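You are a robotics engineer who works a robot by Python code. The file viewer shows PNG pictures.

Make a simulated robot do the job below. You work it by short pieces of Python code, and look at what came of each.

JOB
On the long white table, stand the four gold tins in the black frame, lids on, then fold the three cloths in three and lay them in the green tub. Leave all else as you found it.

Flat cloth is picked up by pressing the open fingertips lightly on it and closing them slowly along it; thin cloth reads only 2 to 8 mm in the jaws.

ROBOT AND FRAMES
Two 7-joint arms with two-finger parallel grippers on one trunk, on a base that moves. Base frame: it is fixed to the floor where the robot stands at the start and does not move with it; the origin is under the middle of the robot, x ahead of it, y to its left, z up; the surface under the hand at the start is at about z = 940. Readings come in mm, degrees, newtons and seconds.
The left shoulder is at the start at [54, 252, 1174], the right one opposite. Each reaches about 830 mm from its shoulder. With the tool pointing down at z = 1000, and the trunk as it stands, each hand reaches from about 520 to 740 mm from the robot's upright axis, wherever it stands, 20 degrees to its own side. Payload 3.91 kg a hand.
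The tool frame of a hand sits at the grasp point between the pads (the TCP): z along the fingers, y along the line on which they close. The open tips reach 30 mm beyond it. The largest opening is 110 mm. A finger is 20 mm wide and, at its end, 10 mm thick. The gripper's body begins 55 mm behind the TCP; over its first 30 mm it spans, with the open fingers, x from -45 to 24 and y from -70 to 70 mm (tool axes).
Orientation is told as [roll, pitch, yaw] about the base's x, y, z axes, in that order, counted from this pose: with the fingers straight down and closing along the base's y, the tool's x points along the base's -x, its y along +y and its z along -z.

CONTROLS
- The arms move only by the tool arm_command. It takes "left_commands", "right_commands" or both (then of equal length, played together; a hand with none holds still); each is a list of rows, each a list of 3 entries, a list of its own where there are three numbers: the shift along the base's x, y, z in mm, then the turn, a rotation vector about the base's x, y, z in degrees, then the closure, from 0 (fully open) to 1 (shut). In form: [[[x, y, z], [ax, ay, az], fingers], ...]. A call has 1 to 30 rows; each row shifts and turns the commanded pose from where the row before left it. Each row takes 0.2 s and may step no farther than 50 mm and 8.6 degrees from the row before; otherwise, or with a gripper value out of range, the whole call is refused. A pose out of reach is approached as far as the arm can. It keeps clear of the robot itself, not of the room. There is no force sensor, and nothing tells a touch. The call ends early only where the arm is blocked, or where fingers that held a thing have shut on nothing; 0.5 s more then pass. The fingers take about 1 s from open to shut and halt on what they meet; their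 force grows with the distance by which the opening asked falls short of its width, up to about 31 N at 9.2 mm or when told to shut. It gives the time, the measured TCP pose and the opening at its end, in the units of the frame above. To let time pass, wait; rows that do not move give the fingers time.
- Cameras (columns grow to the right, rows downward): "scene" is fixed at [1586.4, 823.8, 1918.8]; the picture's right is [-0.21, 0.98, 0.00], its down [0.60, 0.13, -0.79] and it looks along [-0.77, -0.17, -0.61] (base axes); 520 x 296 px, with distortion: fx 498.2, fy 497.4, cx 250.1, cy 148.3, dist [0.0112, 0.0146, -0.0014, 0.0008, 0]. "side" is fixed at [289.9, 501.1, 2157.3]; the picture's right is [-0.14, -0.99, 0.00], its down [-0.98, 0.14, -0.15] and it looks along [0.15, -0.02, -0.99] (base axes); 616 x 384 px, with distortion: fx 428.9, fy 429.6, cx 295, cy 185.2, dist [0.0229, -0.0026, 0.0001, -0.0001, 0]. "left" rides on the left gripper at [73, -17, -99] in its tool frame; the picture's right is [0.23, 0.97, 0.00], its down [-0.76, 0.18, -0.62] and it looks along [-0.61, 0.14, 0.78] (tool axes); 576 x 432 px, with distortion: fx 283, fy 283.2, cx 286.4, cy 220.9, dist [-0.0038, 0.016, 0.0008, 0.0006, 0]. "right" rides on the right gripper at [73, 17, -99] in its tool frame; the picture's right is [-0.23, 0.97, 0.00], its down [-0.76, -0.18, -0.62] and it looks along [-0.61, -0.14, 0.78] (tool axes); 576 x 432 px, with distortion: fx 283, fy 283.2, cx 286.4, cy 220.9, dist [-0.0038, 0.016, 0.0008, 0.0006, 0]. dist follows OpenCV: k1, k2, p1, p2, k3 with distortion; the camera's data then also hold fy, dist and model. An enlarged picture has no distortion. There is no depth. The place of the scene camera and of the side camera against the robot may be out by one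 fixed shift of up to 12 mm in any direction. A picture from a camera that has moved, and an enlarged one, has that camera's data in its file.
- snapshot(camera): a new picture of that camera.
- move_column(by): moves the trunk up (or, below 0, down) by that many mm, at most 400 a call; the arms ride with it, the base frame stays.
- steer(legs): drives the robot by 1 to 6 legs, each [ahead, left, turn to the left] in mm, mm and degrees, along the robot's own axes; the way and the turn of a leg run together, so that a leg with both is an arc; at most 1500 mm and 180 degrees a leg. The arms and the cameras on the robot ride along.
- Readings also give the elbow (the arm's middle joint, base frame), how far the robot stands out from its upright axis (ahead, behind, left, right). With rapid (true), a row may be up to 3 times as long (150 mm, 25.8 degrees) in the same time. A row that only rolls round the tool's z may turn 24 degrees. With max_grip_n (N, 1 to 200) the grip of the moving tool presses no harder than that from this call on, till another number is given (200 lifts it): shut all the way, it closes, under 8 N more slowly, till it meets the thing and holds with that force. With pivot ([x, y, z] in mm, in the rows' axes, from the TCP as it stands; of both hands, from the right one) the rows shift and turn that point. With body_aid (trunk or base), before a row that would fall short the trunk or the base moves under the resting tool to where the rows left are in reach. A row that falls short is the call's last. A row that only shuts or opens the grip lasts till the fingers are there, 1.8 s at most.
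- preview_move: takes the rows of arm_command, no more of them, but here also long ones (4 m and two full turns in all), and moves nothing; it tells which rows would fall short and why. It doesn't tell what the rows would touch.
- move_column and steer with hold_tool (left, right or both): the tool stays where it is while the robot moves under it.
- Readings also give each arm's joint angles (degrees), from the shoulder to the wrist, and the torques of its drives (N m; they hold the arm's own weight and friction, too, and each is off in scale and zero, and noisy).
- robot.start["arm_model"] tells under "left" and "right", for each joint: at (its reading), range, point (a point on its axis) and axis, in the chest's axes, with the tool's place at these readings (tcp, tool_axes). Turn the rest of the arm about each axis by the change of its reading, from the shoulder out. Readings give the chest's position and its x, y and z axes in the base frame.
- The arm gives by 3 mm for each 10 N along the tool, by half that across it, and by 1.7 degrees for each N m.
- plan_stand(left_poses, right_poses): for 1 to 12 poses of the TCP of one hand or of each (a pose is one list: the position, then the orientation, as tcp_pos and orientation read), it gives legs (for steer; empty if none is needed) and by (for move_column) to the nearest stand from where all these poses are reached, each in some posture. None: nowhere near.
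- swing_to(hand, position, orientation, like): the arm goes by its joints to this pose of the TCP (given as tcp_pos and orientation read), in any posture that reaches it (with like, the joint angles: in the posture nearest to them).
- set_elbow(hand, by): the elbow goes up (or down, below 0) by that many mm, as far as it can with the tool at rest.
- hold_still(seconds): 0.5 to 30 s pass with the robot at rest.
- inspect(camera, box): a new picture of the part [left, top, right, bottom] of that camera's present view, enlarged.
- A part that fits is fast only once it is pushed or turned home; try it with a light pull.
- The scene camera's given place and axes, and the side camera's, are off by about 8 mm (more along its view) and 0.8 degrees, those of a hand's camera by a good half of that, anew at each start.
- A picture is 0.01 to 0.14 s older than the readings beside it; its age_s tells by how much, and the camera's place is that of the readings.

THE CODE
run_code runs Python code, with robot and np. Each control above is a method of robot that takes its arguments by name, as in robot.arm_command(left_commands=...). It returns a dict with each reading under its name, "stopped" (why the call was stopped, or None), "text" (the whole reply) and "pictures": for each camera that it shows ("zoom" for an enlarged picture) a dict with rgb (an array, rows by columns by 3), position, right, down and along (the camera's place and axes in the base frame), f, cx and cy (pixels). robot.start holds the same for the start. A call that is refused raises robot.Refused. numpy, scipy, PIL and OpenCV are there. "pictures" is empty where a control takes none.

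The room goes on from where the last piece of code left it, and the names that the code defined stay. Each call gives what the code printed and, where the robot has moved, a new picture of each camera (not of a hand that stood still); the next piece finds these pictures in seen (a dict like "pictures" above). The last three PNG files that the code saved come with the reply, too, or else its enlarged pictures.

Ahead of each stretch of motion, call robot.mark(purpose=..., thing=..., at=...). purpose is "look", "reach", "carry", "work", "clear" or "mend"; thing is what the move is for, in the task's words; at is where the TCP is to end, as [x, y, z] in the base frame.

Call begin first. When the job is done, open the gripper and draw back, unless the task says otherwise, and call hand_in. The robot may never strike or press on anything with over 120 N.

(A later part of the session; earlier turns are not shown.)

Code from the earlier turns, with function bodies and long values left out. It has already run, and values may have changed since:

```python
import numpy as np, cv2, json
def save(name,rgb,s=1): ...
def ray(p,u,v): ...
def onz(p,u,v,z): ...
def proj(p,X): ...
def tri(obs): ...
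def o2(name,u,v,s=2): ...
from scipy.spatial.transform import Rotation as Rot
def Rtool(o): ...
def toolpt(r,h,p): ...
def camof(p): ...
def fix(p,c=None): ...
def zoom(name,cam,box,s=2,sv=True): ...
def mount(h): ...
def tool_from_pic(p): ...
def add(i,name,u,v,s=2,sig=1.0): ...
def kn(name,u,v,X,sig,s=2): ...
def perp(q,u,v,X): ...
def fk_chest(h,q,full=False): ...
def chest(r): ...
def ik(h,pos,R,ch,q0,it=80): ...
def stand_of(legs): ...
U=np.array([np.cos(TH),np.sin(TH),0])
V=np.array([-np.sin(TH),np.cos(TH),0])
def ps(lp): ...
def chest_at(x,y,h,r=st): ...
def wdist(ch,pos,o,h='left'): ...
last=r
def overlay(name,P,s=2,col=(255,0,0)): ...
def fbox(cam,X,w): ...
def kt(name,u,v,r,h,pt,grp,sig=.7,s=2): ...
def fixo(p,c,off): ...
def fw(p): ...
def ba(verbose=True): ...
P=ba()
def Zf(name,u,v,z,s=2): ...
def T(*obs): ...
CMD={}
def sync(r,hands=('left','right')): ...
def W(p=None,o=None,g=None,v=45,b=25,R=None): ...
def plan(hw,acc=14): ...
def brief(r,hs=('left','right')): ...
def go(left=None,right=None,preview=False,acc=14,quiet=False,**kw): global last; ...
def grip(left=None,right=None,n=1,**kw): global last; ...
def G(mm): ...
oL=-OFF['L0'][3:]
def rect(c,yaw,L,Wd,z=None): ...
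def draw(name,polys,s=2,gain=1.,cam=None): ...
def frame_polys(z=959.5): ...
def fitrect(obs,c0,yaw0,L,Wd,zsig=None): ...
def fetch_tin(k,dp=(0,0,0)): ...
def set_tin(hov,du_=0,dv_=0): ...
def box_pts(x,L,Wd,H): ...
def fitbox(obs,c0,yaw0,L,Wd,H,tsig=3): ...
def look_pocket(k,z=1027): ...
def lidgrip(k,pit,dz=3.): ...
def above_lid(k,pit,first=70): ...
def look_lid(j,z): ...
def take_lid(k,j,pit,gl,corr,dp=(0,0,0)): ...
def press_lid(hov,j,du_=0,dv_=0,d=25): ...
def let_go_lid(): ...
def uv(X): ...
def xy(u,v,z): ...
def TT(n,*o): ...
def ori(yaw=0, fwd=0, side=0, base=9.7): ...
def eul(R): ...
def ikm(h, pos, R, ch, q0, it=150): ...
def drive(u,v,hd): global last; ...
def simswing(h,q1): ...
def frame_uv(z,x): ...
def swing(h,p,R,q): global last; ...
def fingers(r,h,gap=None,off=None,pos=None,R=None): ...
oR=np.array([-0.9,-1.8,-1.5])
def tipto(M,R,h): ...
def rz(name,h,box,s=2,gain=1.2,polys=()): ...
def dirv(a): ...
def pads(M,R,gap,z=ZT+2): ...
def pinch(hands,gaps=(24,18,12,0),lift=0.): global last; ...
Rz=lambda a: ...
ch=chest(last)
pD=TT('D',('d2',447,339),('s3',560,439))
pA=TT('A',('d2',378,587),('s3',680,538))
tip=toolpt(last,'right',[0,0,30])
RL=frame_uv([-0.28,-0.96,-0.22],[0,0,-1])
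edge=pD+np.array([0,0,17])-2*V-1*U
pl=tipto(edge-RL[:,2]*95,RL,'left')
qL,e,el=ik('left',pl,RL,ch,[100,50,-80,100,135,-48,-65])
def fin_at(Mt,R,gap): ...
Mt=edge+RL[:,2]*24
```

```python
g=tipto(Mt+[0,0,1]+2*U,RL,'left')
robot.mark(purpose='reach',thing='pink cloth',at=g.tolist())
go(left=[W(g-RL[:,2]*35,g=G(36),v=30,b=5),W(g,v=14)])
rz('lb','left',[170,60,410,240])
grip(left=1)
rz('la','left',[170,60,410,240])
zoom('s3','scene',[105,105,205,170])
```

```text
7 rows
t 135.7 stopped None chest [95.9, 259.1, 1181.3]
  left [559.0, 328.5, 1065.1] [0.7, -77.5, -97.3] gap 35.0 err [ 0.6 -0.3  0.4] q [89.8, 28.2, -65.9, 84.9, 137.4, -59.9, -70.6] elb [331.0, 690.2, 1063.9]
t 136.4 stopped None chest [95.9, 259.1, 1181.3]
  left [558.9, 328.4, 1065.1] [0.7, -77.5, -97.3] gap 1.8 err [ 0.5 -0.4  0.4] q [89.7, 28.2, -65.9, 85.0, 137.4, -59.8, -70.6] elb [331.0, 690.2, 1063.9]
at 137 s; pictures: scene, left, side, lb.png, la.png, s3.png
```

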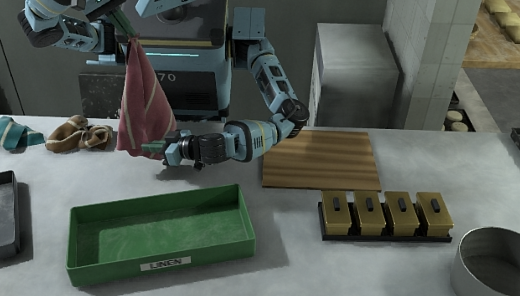

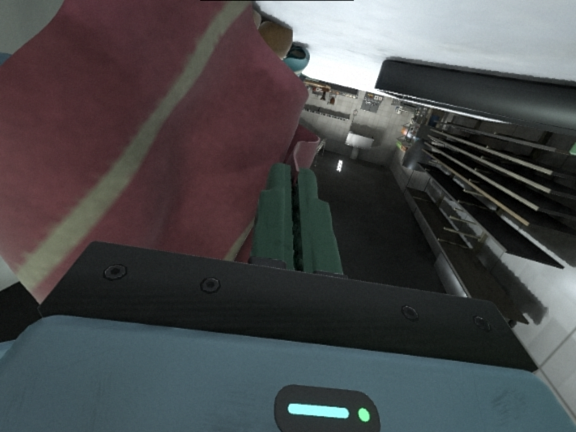

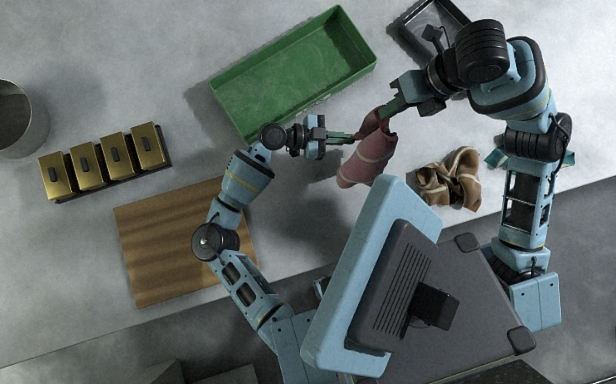

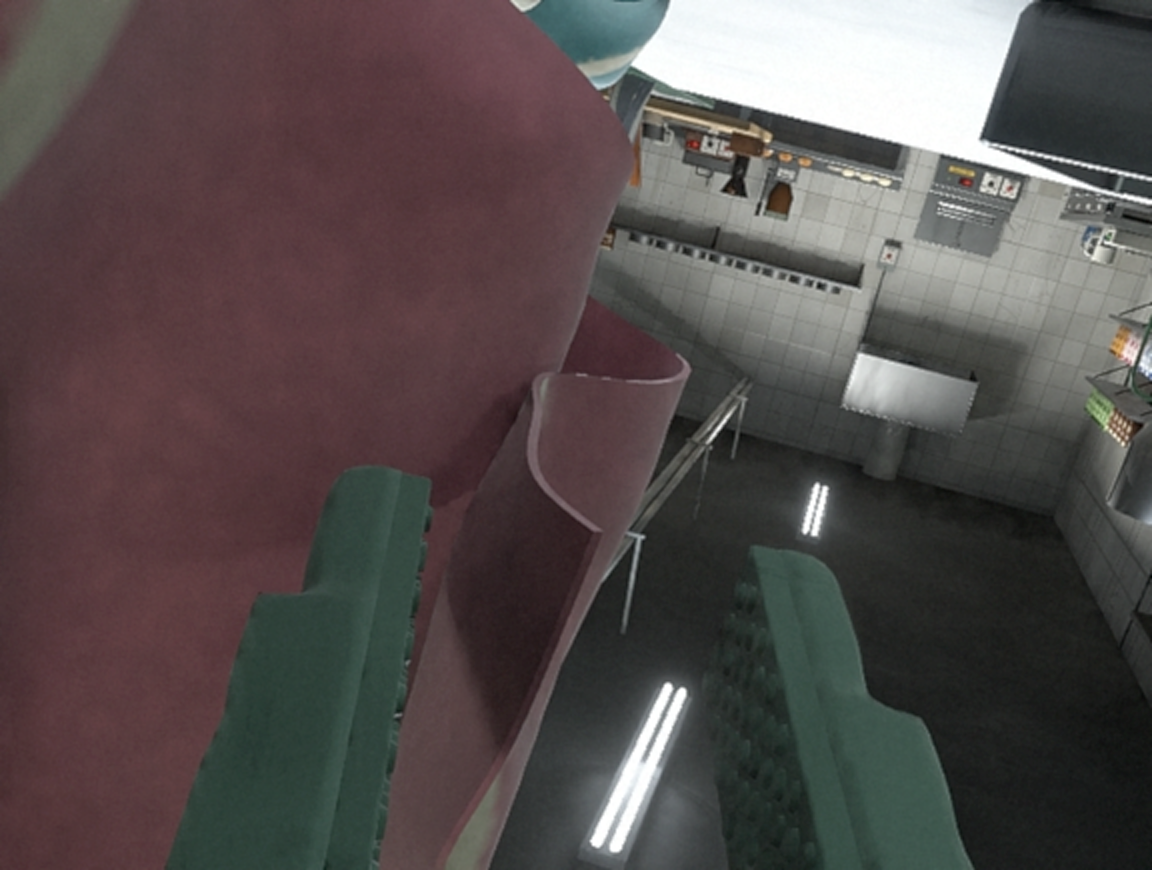

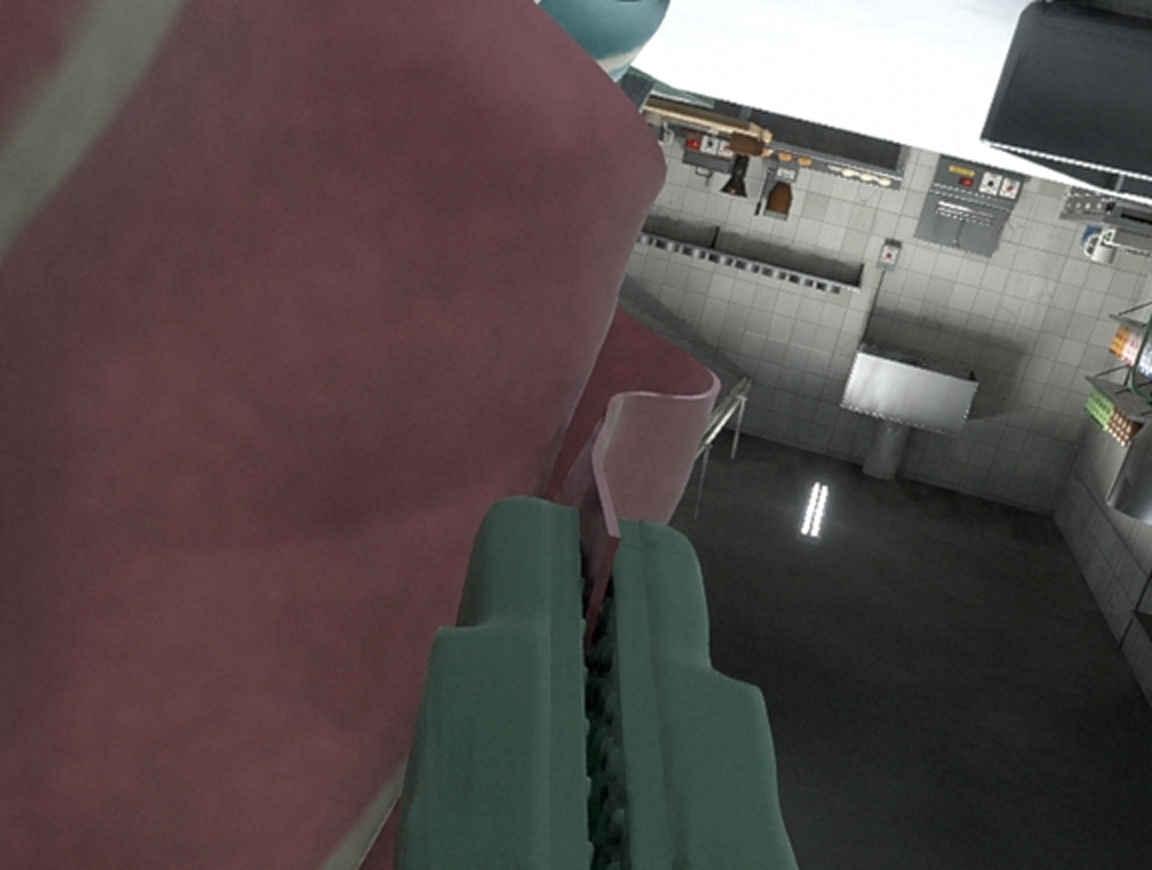

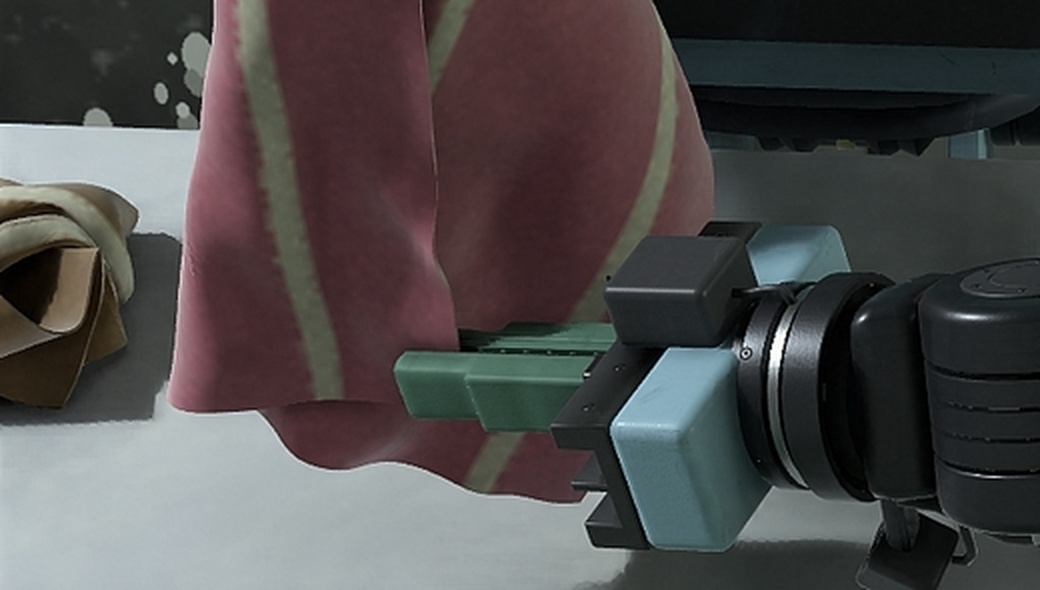

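```python
def tips(h): return CMD[h][0]+30*CMD[h][1][:,2]-(oL if h=='left' else oR)
tl,tr=tips('left'),tips('right');print(uv(tl),uv(tr),np.linalg.norm(tl-tr))
WY=8.;W0=xy(580,255,0);A_=dirv(WY);W_=dirv(WY+90)
def wk(a,w,z): return W0+a*A_+w*W_+np.array([0,0,z])
def wko(X): return np.array([(X-W0)@A_,(X-W0)@W_,X[2]])
def orw(yaw=0,fwd=0,side=0): return ori(yaw,fwd,side,base=9.7+WY)
def slerp(Ra,Rb,t): return Rot.from_rotvec(t*Rot.from_matrix(Rb@Ra.T).as_rotvec()).as_matrix()@Ra
def spread(c1,span,RLf,RRf,n=4,dmid=None,v=32):
    tl,tr=tips('left'),tips('right');c0=(tl+tr)/2;d0=tl-tr;L0=np.linalg.norm(d0);d0=d0/L0
    ax=np.cross(d0,W_);ang=np.arctan2(np.linalg.norm(ax),d0@W_);ax/=np.linalg.norm(ax)
    wl,wr=[],[]
    for i in range(1,n+1):
        t=i/n;d=Rot.from_rotvec(ax*ang*t).apply(d0);c=c0+(c1-c0)*t;L=span if i==n else (dmid or min(L0,span)-12)
        Rl=slerp(CMD['left'][1],RLf,t);Rr=slerp(CMD['right'][1],RRf,t)
        wl.append(W(tipto(c+d*L/2,Rl,'left'),R=Rl,v=v,b=40));wr.append(W(tipto(c-d*L/2,Rr,'right'),R=Rr,v=v,b=40))
    return wl,wr
wl,wr=spread(wk(115,10,1255),318,orw(-90,10,0),orw(215,10,35))
r=go(left=wl,right=wr,preview=True)
for h,w in(('left',wl),('right',wr)):
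    q,e,el=ik(h,w[-1]['p'],w[-1]['R'],chest(last),last[h+'_joint angles']);print(h,q,e)
```

```text
[ 596.   201.  1055.2] [ 560.  200. 1375.] 321.8391952924426
17 rows: right hand would fall short: row 16, 17 (row 16: joint 7 at its end (1 is at the shoulder); short by 4.0 mm and 1.0 degrees; another posture of the arm reaches the last pose; with body_aid the robot looks for a place from which the rows are in reach)
left [ 145.8   26.2  -91.1   66.9  104.7 -107.2  -39.7] 0.2786674829611268
right [ 120.1   18.8  -44.7   55.4   93.1 -105.4 -170. ] 20.636826483392483
at 137 s; pictures: scene, side
```

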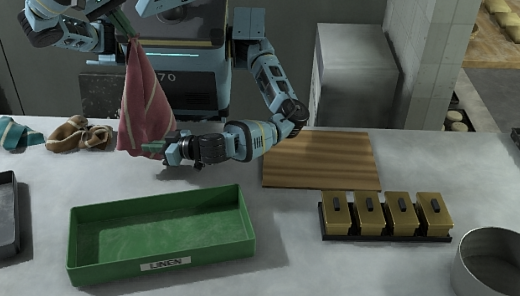

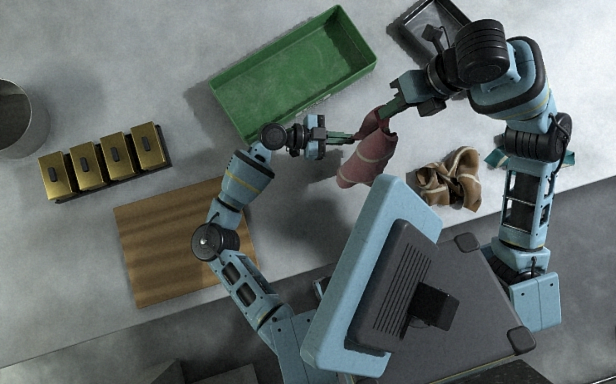

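```python
wl,wr=spread(wk(115,10,1255),316,orw(-90,12,0),orw(195,12,35))
r=go(left=wl,right=wr,preview=True);assert 'every row' in r['text']
robot.mark(purpose='work',thing='pink cloth',at=wl[-1]['p'].tolist())
go(left=wl,right=wr)
zoom('s2','scene',[50,60,270,200])
```

```text
17 rows: every row is in reach
17 rows
t 140.7 stopped None chest [96.3, 259.2, 1180.4]
  left [583.0, 543.8, 1287.4] [12.1, 0.0, -72.6] gap 1.8 err [0.3 0.5 0. ] q [145.4, 27.1, -89.5, 69.3, 102.6, -106.5, -38.7] elb [308.9, 677.9, 1337.9]
  right [682.2, 224.7, 1277.5] [-32.6, 18.0, -156.8] gap 2.4 err [ 0.6  1.4 -0. ] q [125.4, 23.8, -59.8, 58.3, 105.0, -96.5, -155.1] elb [476.0, -43.9, 1253.8]
at 141 s; pictures: scene, right, left, side, s2.png
```

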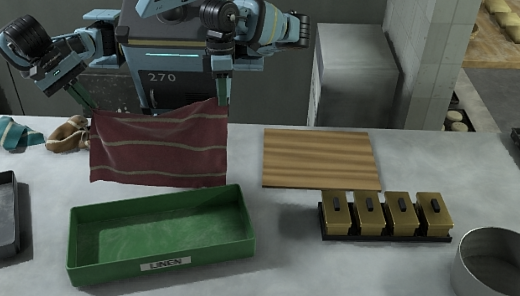

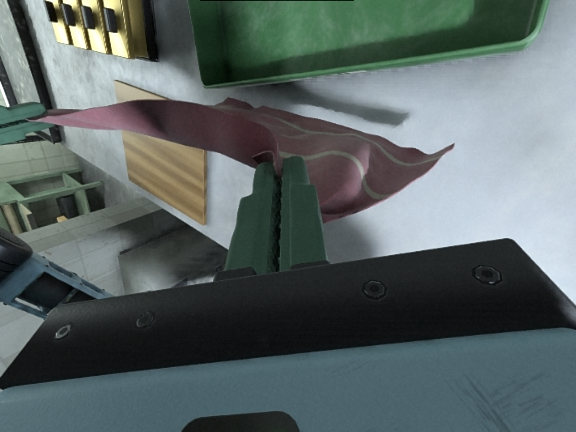

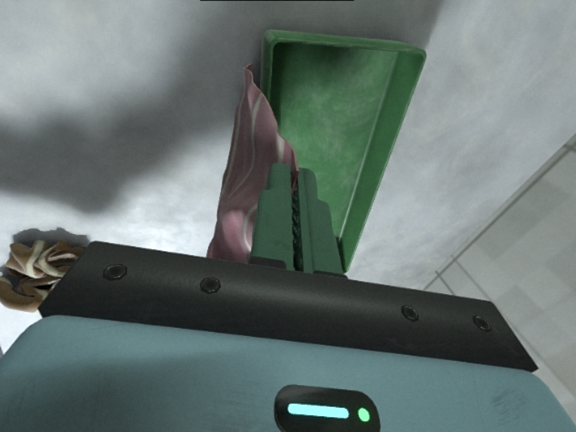

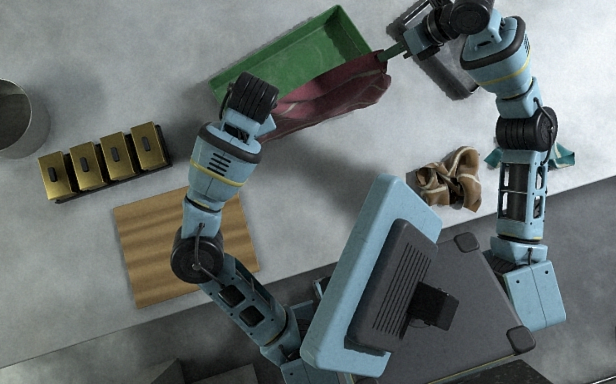

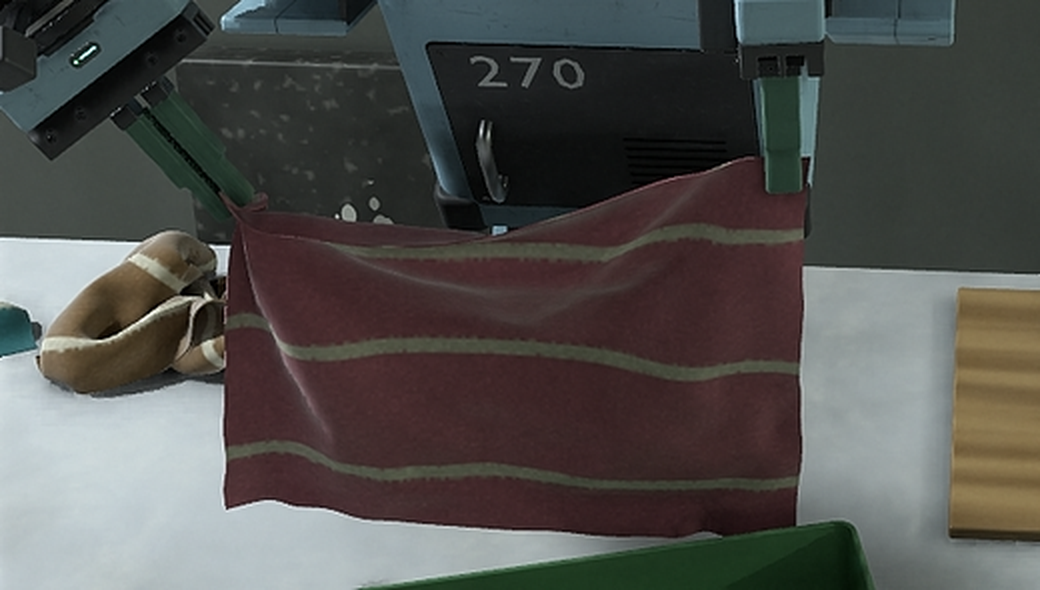

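```python
zoom('s2','scene',[80,90,240,195])
rz('ra','right',[190,60,480,278])
rz('la','left',[170,40,370,190])
```

```text
at 142 s; pictures: s2.png, ra.png, la.png
```

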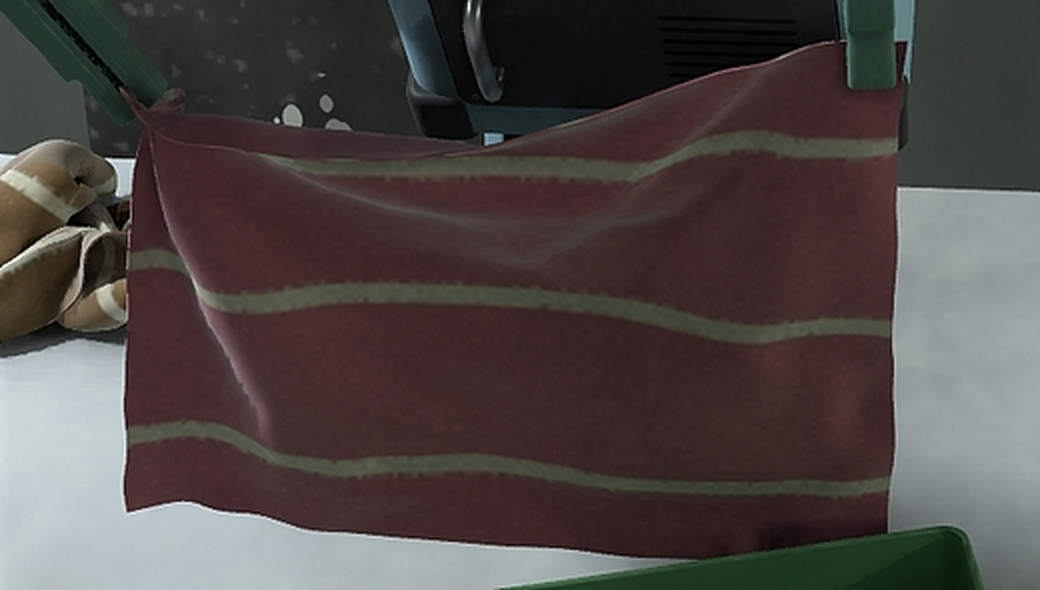

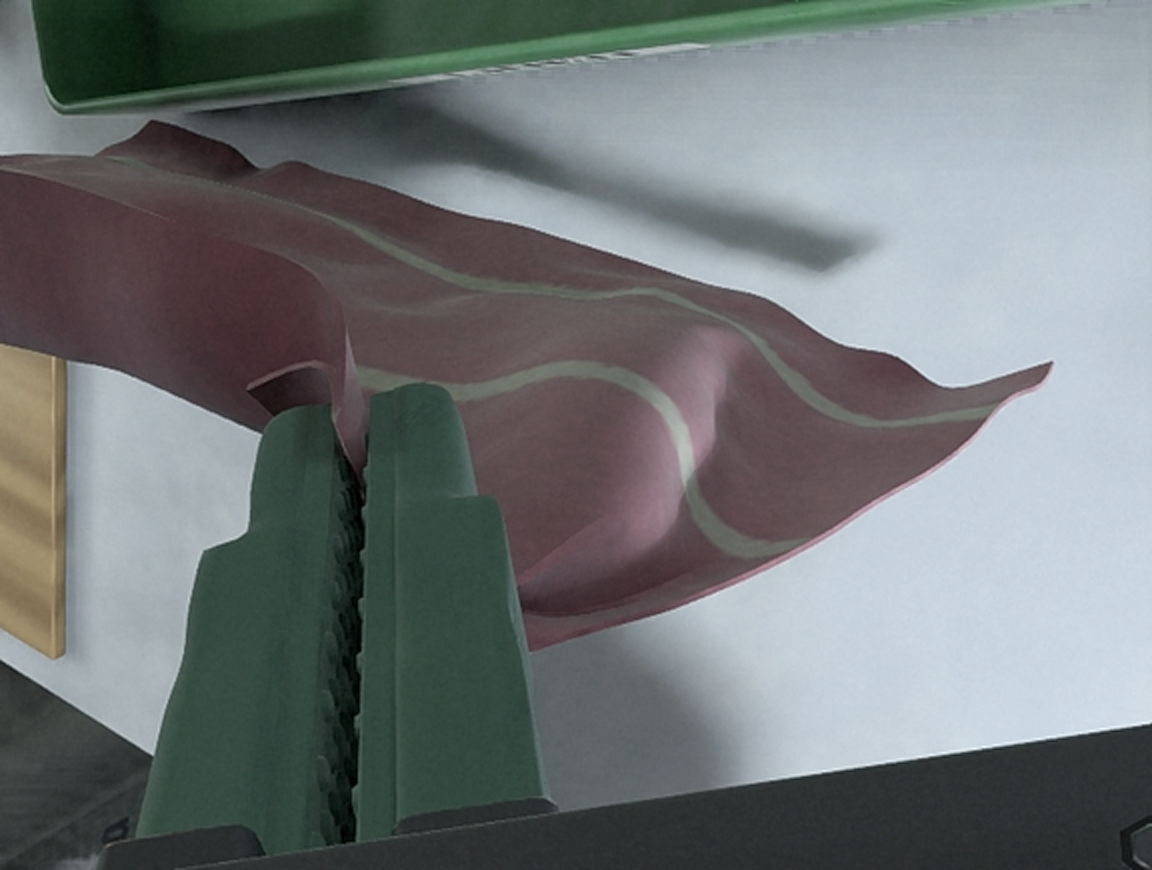

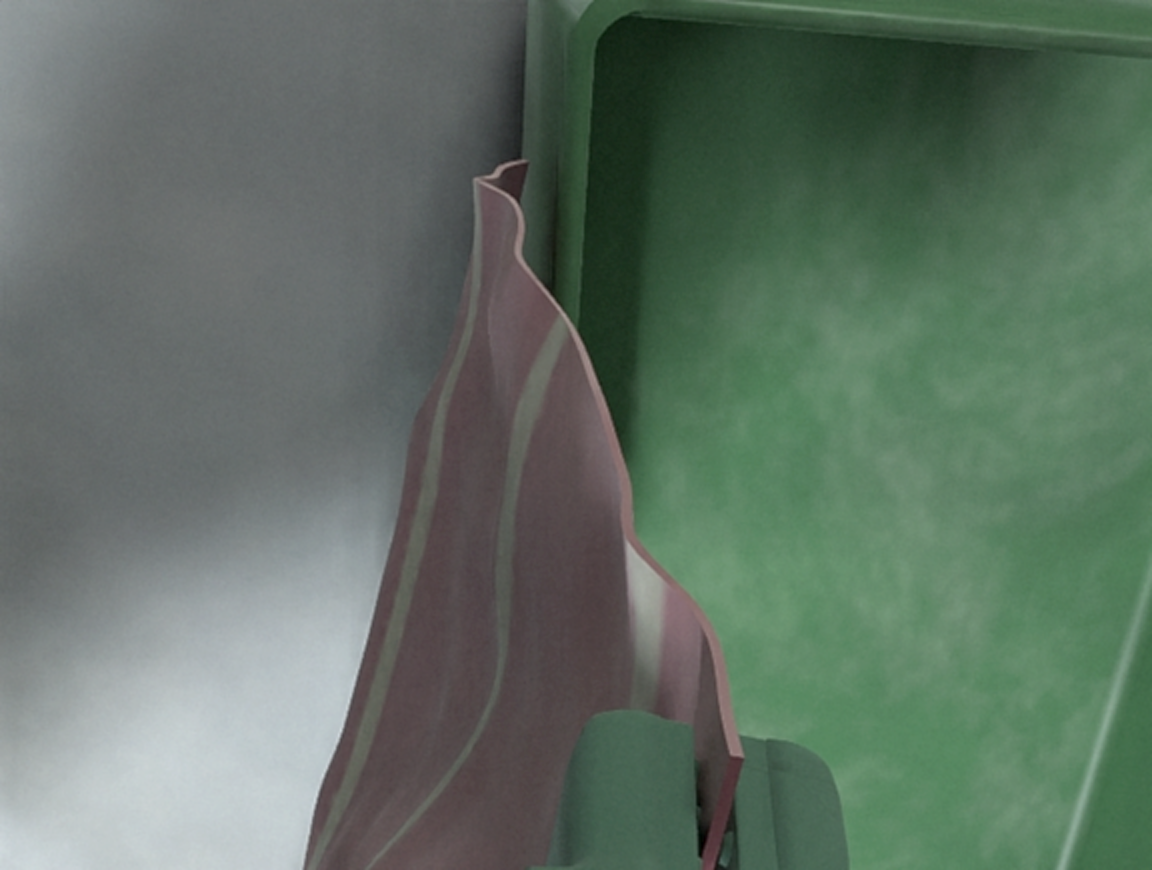

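```python
def TW(n,*o):
    X,e=T(*o);print(n,'work',wko(X),e);return X
bR=TW('botR',('s2',128,511),('ra',1051,362))
bL=TW('botL',('la',527,161),('ra',152,122))
TW('s3R',('s2',128,436),('ra',995,408));TW('s2R',('s2',128,261),('ra',805,545))
TW('s3L',('s2',889,484),('la',478,182));TW('s2L',('s2',892,327),('la',566,320));TW('s1L',('s2',898,146),('la',645,560));TW('D',('s2',906,42),('la',740,757))
print(np.linalg.norm(bR-bL),wko(tips('left')),wko(tips('right')))
for k in range(4): print('tub',wko(P[f'tub{k}']))
```

```text
botR work [  94.  -202.6 1008.2] [1.2, 1.2]
botL work [138.8 167.2 977.7] [0.1, 0.1]
s3R work [  88.6 -195.8 1051.1] [1.5, 1.5]
s2R work [  77.7 -178.9 1147.9] [0.4, 0.4]
s3L work [ 122.1  171.1 1022.1] [0.9, 0.9]
s2L work [ 123.6  174.4 1121.1] [0.6, 0.6]
s1L work [ 116.2  178.7 1218.9] [1.3, 1.3]
D work [ 112.4  183.9 1271.2] [0.7, 0.7]
373.7508115321515 [ 115.  168. 1255.] [ 115. -148. 1255.]
tub [ 196.  -233.2 1008.2]
tub [ 143.3  202.  1007.5]
tub [ 340.6  227.  1005.4]
tub [ 393.4 -207.9 1010.6]
at 142 s; pictures: none, as the robot has not moved
```

```python
def two(pts,v=25,b=30):
    # pts: (aL,wL,zL,RL, aR,wR,zR,RR[,v])
    wl,wr=[],[]
    for q in pts:
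        vv=q[8] if len(q)>8 else v
        wl.append(W(tipto(wk(*q[0:3]),q[3],'left'),R=q[3],v=vv,b=b));wr.append(W(tipto(wk(*q[4:7]),q[7],'right'),R=q[7],v=vv,b=b))
    return wl,wr
wl,wr=two([(105,172,1212,orw(-90,10),112,-151,1197,orw(190,30,32)),
           (55,172,1180,orw(-90,10),65,-151,1165,orw(188,35,30)),
           (-40,172,1105,orw(-90,10),-32,-151,1092,orw(185,35,30)),
           (-122,172,1030,orw(-90,5),-116,-151,1020,orw(185,30,30))],v=20)
r=go(left=wl,right=wr,preview=True);assert 'every row' in r['text']
robot.mark(purpose='work',thing='pink cloth',at=wl[-1]['p'].tolist())
go(left=wl,right=wr)
zoom('s2','scene',[70,100,260,208])
zoom('d2','side',[235,70,425,215])
```

```text
21 rows: right hand would fall short: row 19, 20, 21 (row 19: joint 4 at its end (1 is at the shoulder); short by 5.0 mm and 0.0 degrees; the last pose is in reach with the trunk moved by 50.0 mm; with body_aid the robot looks for a place from which the rows are in reach)
Traceback (most recent call last):
  File "code73", line 12, in <module>
    r=go(left=wl,right=wr,preview=True);assert 'every row' in r['text']
                                               ^^^^^^^^^^^^^^^^^^^^^^^^
AssertionError
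at 142 s; pictures: scene, side
```

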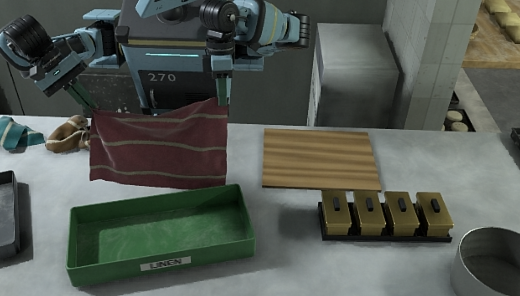

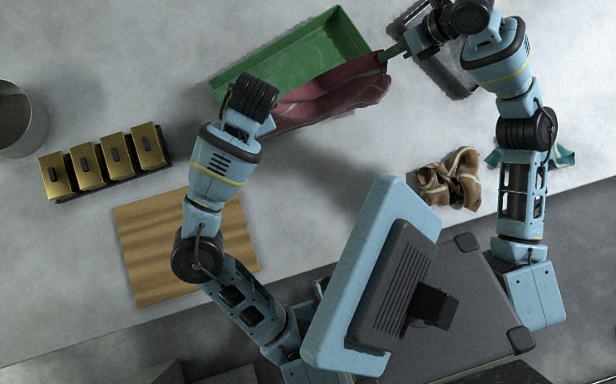

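```python
wl,wr=two([(105,172,1212,orw(-90,10),112,-151,1197,orw(190,30,32)),
           (55,172,1180,orw(-90,10),65,-151,1165,orw(188,35,30)),
           (-40,172,1105,orw(-90,8),-30,-151,1092,orw(185,28,28)),
           (-120,172,1032,orw(-90,0),-110,-151,1022,orw(185,12,25))],v=20)
r=go(left=wl,right=wr,preview=True);assert 'every row' in r['text']
robot.mark(purpose='work',thing='pink cloth',at=wl[-1]['p'].tolist())
go(left=wl,right=wr)
zoom('s2','scene',[70,100,260,208])
zoom('d2','side',[235,70,425,215])
```

```text
21 rows: every row is in reach
21 rows
t 146.1 stopped None chest [95.6, 259.0, 1182.2]
  left [364.3, 477.6, 1064.8] [0.0, 0.0, -72.7] gap 1.8 err [ 0.7  0.  -0.2] q [130.6, 47.1, -92.1, 134.1, 106.3, -89.4, 4.4] elb [267.1, 770.9, 1249.0]
  right [466.3, 157.8, 1047.3] [-24.7, 12.8, -162.9] gap 2.4 err [-0.5  1.5  0.2] q [100.7, 59.6, -67.4, 134.3, 92.9, -75.3, -116.2] elb [390.1, -223.1, 1145.0]
at 146 s; pictures: scene, right, left, side, s2.png, d2.png
```

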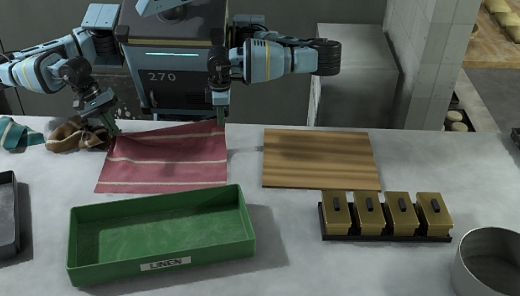

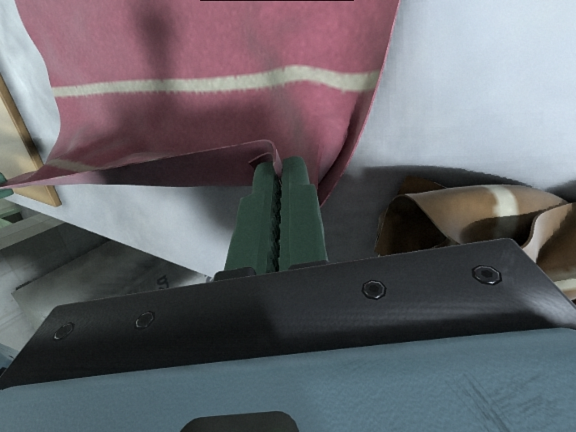

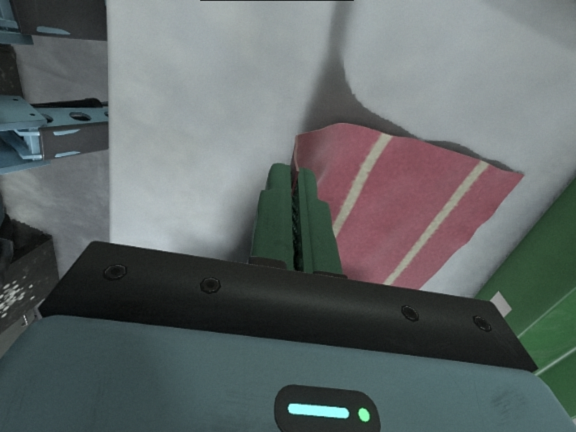

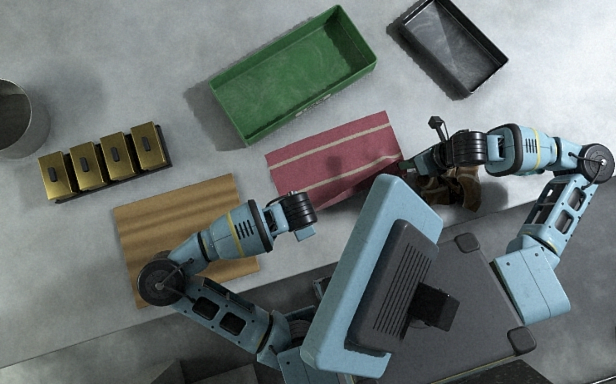

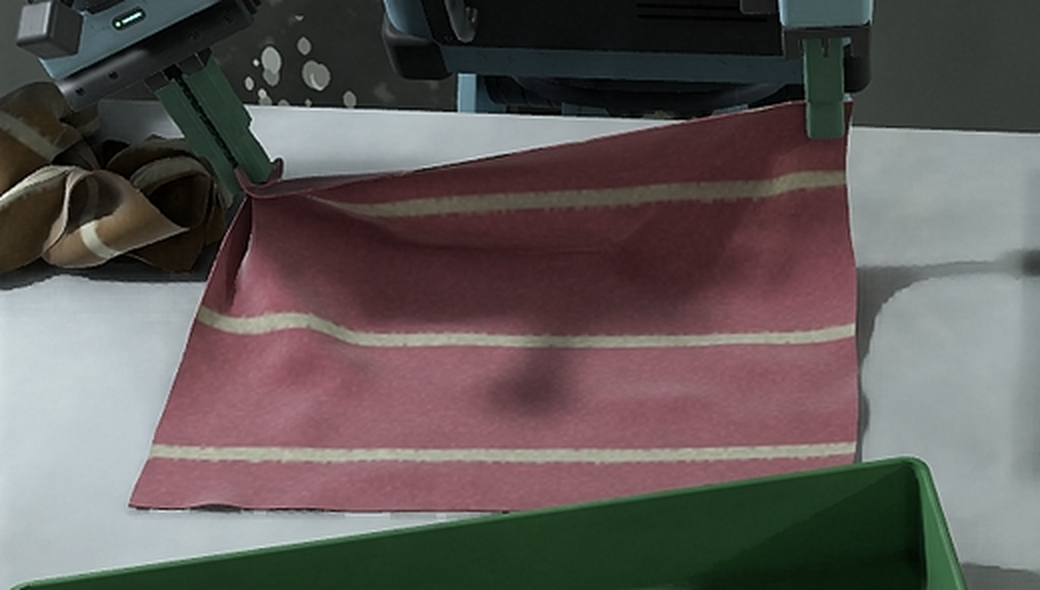

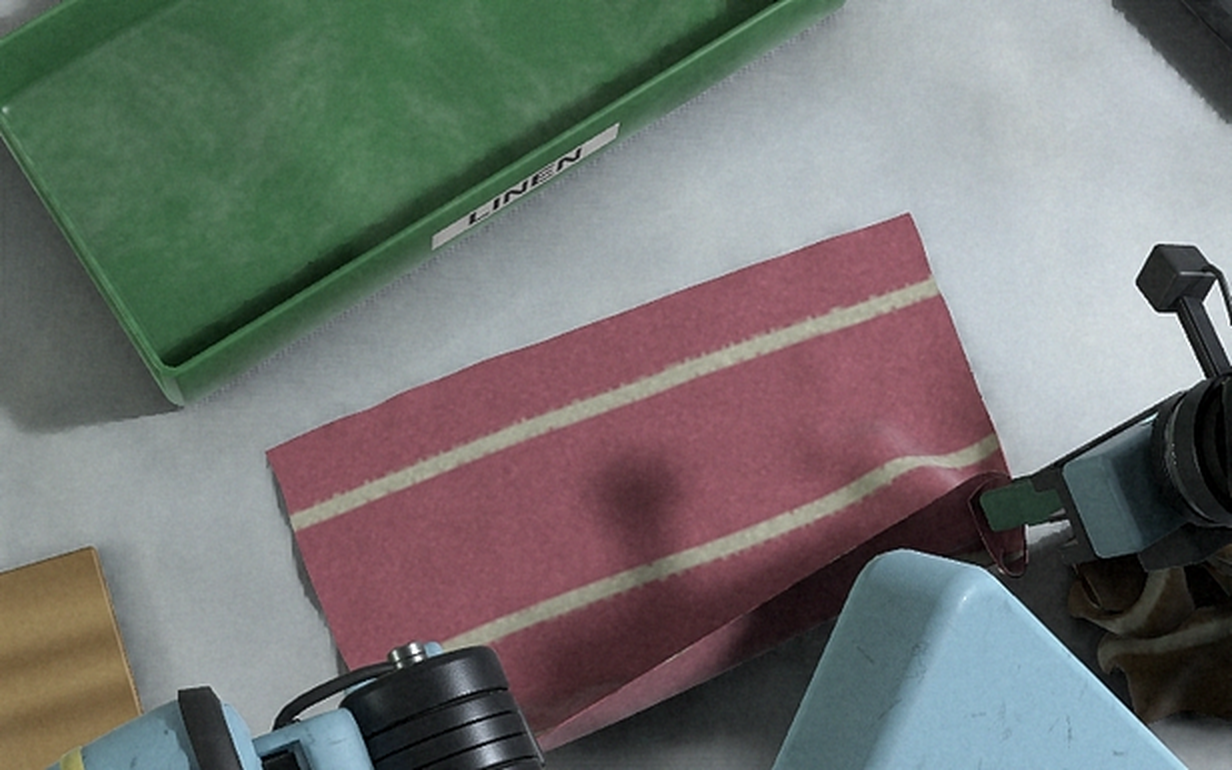

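```python
ZC=938.5
pts={n:Zf('d2',*q,ZC) for n,q in dict(fR=(910,213),fL=(267,451),s3R=(935,287),s3L=(293,523),s2R=(997,441),s2m=(650,572),s2L=(450,645)).items()}
for n in pts: print(n,wko(pts[n]))
TW('fR',('d2',910,213),('s2',130,507));TW('s3R',('d2',935,287),('s2',151,451));TW('s3L',('d2',293,523),('s2',857,448))
print(np.linalg.norm(pts['fR']-pts['fL']))
```

```text
fR [  67.4 -209.7  938.5]
fL [ 98.4 171.6 938.5]
s3R [  23.5 -202.6  938.5]
s3L [ 55.9 175.7 938.5]
s2R [ -68.9 -193.1  938.5]
s2m [-52.3  11.7 938.5]
s2L [-41.6 127.4 938.5]
fR work [  67.1 -208.5  940. ] [0.7, 0.7]
s3R work [  23.3 -202.5  939.9] [0.3, 0.3]
s3L work [ 55.5 176.8 940.7] [1.0, 1.0]
382.53420445335024
at 146 s; pictures: none, as the robot has not moved
```

```python
def setframe(fR,fL):
    global W0,A_,W_,WY
    W0=(fR+fL)/2;W0[2]=0;w=fL-fR;w[2]=0;w/=np.linalg.norm(w);W_=w;A_=np.array([w[1],-w[0],0]);WY=np.degrees(np.arctan2(A_[1],A_[0]))-9.7
    print('frame',uv(W0),WY)
setframe(pts['fR'],pts['fL']);print(wko(tips('left')),wko(tips('right')))
wl,wr=two([(-212,174,1000,orw(-90,-8),-196,-148,998,orw(186,8,25),14),
           (-180,174,1000,orw(-90,-18),-175,-148,998,orw(183,4,27),14),
           (-146,174,986,orw(-90,-27),-148,-148,985,orw(181,0,30),14),
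           (-123,174,954,orw(-90,-32),-125,-148,955,orw(180,0,32),12)],b=15)
r=go(left=wl,right=wr,preview=True);assert 'every row' in r['text']
robot.mark(purpose='work',thing='pink cloth',at=wl[-1]['p'].tolist())
go(left=wl,right=wr)
zoom('s2','scene',[70,100,260,208])
zoom('d2','side',[235,70,425,215])
```

```text
frame [664.8 247.7   0. ] 3.3493984354577524
[-217.8  174.  1032. ] [-181.6 -147.1 1022. ]
16 rows: every row is in reach
16 rows
t 150.0 stopped None chest [95.6, 259.0, 1182.1]
  left [471.6, 502.7, 982.7] [-31.9, 0.0, -77.3] gap 1.8 err [0.2 0.1 0.2] q [114.8, 33.9, -98.0, 88.8, 118.7, -100.3, -31.6] elb [333.0, 719.0, 1180.0]
  right [527.5, 167.8, 979.8] [-31.9, -0.1, -167.2] gap 2.4 err [-0.4  1.4  0.9] q [92.8, 54.0, -70.9, 114.1, 99.3, -71.3, -127.5] elb [404.9, -199.9, 1107.9]
at 150 s; pictures: scene, right, left, side, s2.png, d2.png
```

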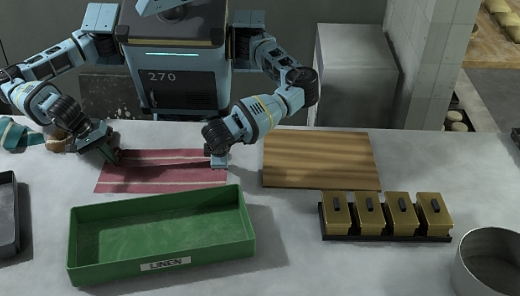

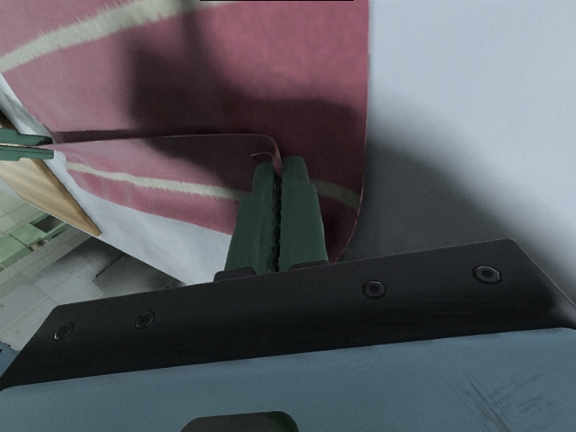

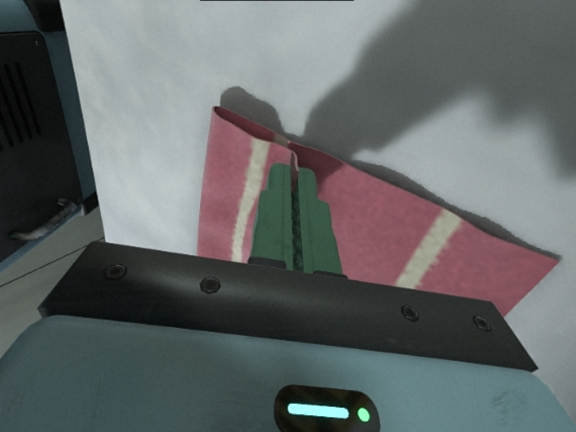

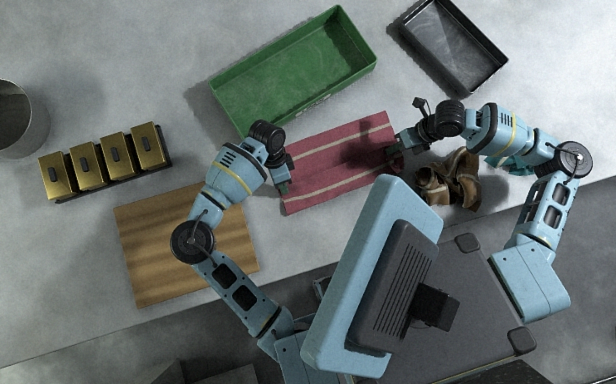

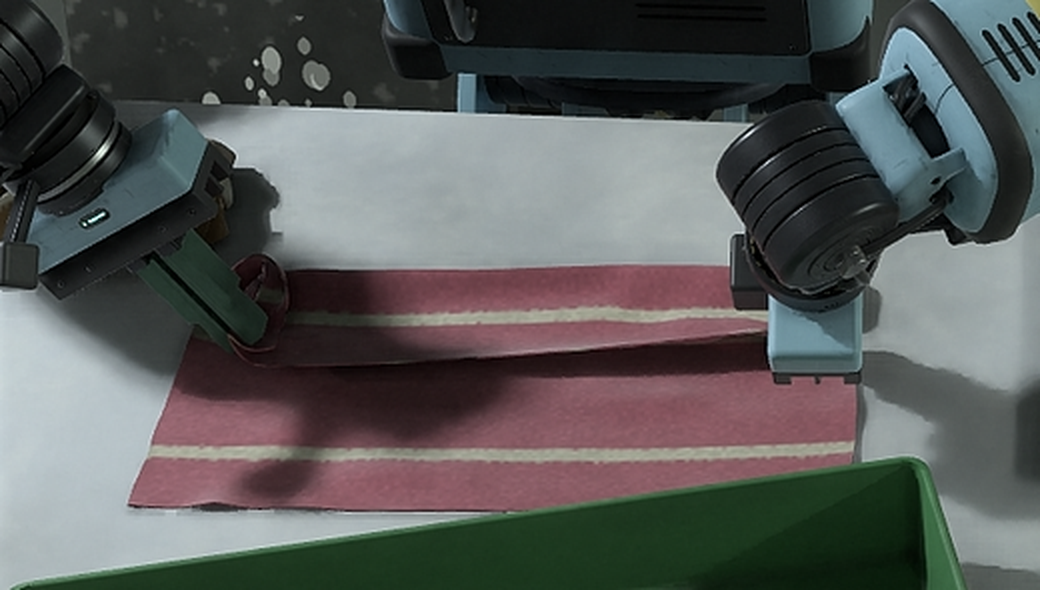

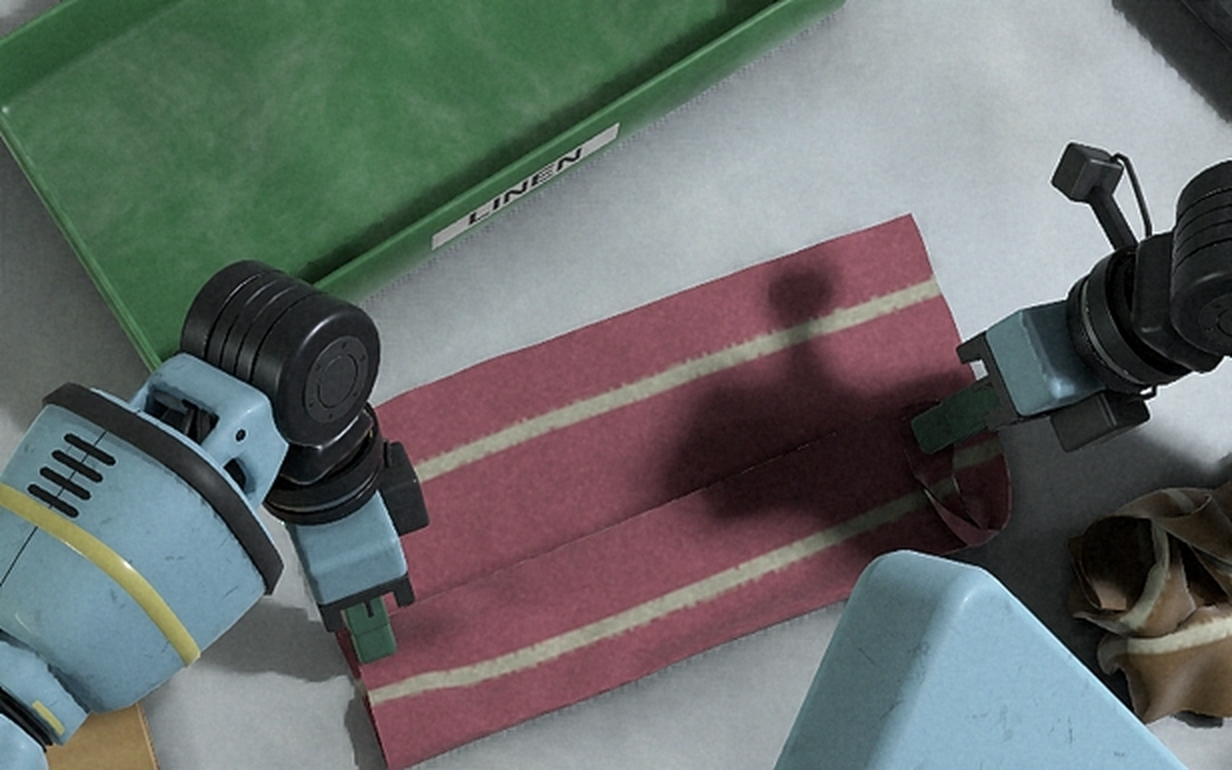

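```python
for q in [(388,768),(600,686),(845,598),(990,540)]: print('fold',wko(Zf('d2',*q,946)))
for q in [(420,603),(600,533),(830,435)]: print('edge',wko(Zf('d2',*q,962)))
robot.mark(purpose='clear',thing='pink cloth',at=tipto(wk(-30,178,985),orw(-90),'left').tolist())
grip(left=G(16),right=G(16))
wl,wr=two([(-112,174,975,orw(-90,-28),-125,-170,963,orw(180,0,22),10),
           (-90,174,1005,orw(-90,-15),-122,-205,975,orw(175,0,12),16),
           (-29,174,990,orw(-90,0),-29,-174,1010,orw(90,0,0),40),
           (-29,174,975,orw(-90,0),-29,-174,975,orw(90,0,0),15)],b=10)
for w in (wl,wr): w[0]['g']=G(24);w[1]['g']=G(34)
r=go(left=wl,right=wr,preview=True);assert 'every row' in r['text']
robot.mark(purpose='reach',thing='pink cloth',at=tipto(wk(-29,174,937),orw(-90),'left').tolist())
go(left=wl,right=wr)
def hpads(h,gap=None,a=None,w=None):
    M=tips(h) if a is None else wk(a,w,0)
    return pads(M,CMD[h][1],last[h+'_finger_gap'] if gap is None else gap)
rz('ra','right',[110,0,530,315],polys=hpads('right'))
rz('la','left',[50,0,470,315],polys=hpads('left'))
zoom('s2','scene',[70,100,260,208])
```

```text
fold [-187.  191.  946.]
fold [-186.3   68.9  946. ]
fold [-188.9  -72.5  946. ]
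fold [-187.5 -158.3  946. ]
edge [-112.1  144.2  962. ]
edge [-110.9   40.6  962. ]
edge [-105.   -95.1  962. ]
t 150.6 stopped None chest [95.6, 259.1, 1182.1]
  left [471.4, 502.8, 982.6] [-31.9, 0.0, -77.3] gap 15.7 err [0.  0.2 0.1] q [114.8, 34.0, -98.0, 88.9, 118.7, -100.3, -31.5] elb [332.0, 719.0, 1180.1]
  right [527.8, 167.9, 979.6] [-31.8, 0.0, -167.2] gap 15.4 err [-0.1  1.5  0.7] q [92.8, 54.0, -70.9, 114.1, 99.2, -71.2, -127.5] elb [404.9, -199.9, 1107.9]
28 rows: every row is in reach
28 rows
t 156.6 stopped None chest [96.1, 258.9, 1181.1]
  left [548.2, 520.0, 1007.6] [0.1, -0.1, -77.3] gap 33.9 err [ 0.8 -0.2 -0.4] q [122.1, 36.3, -98.6, 95.0, 97.0, -86.1, -29.1] elb [321.0, 728.8, 1214.0]
  right [623.6, 180.3, 1004.1] [-0.1, 0.0, 102.8] gap 33.6 err [-0.1  2.   0.6] q [109.5, 32.6, -81.3, 89.9, 86.9, -96.7, -36.2] elb [474.9, -87.9, 1160.0]
at 157 s; pictures: scene, right, left, side, ra.png, la.png, s2.png
```

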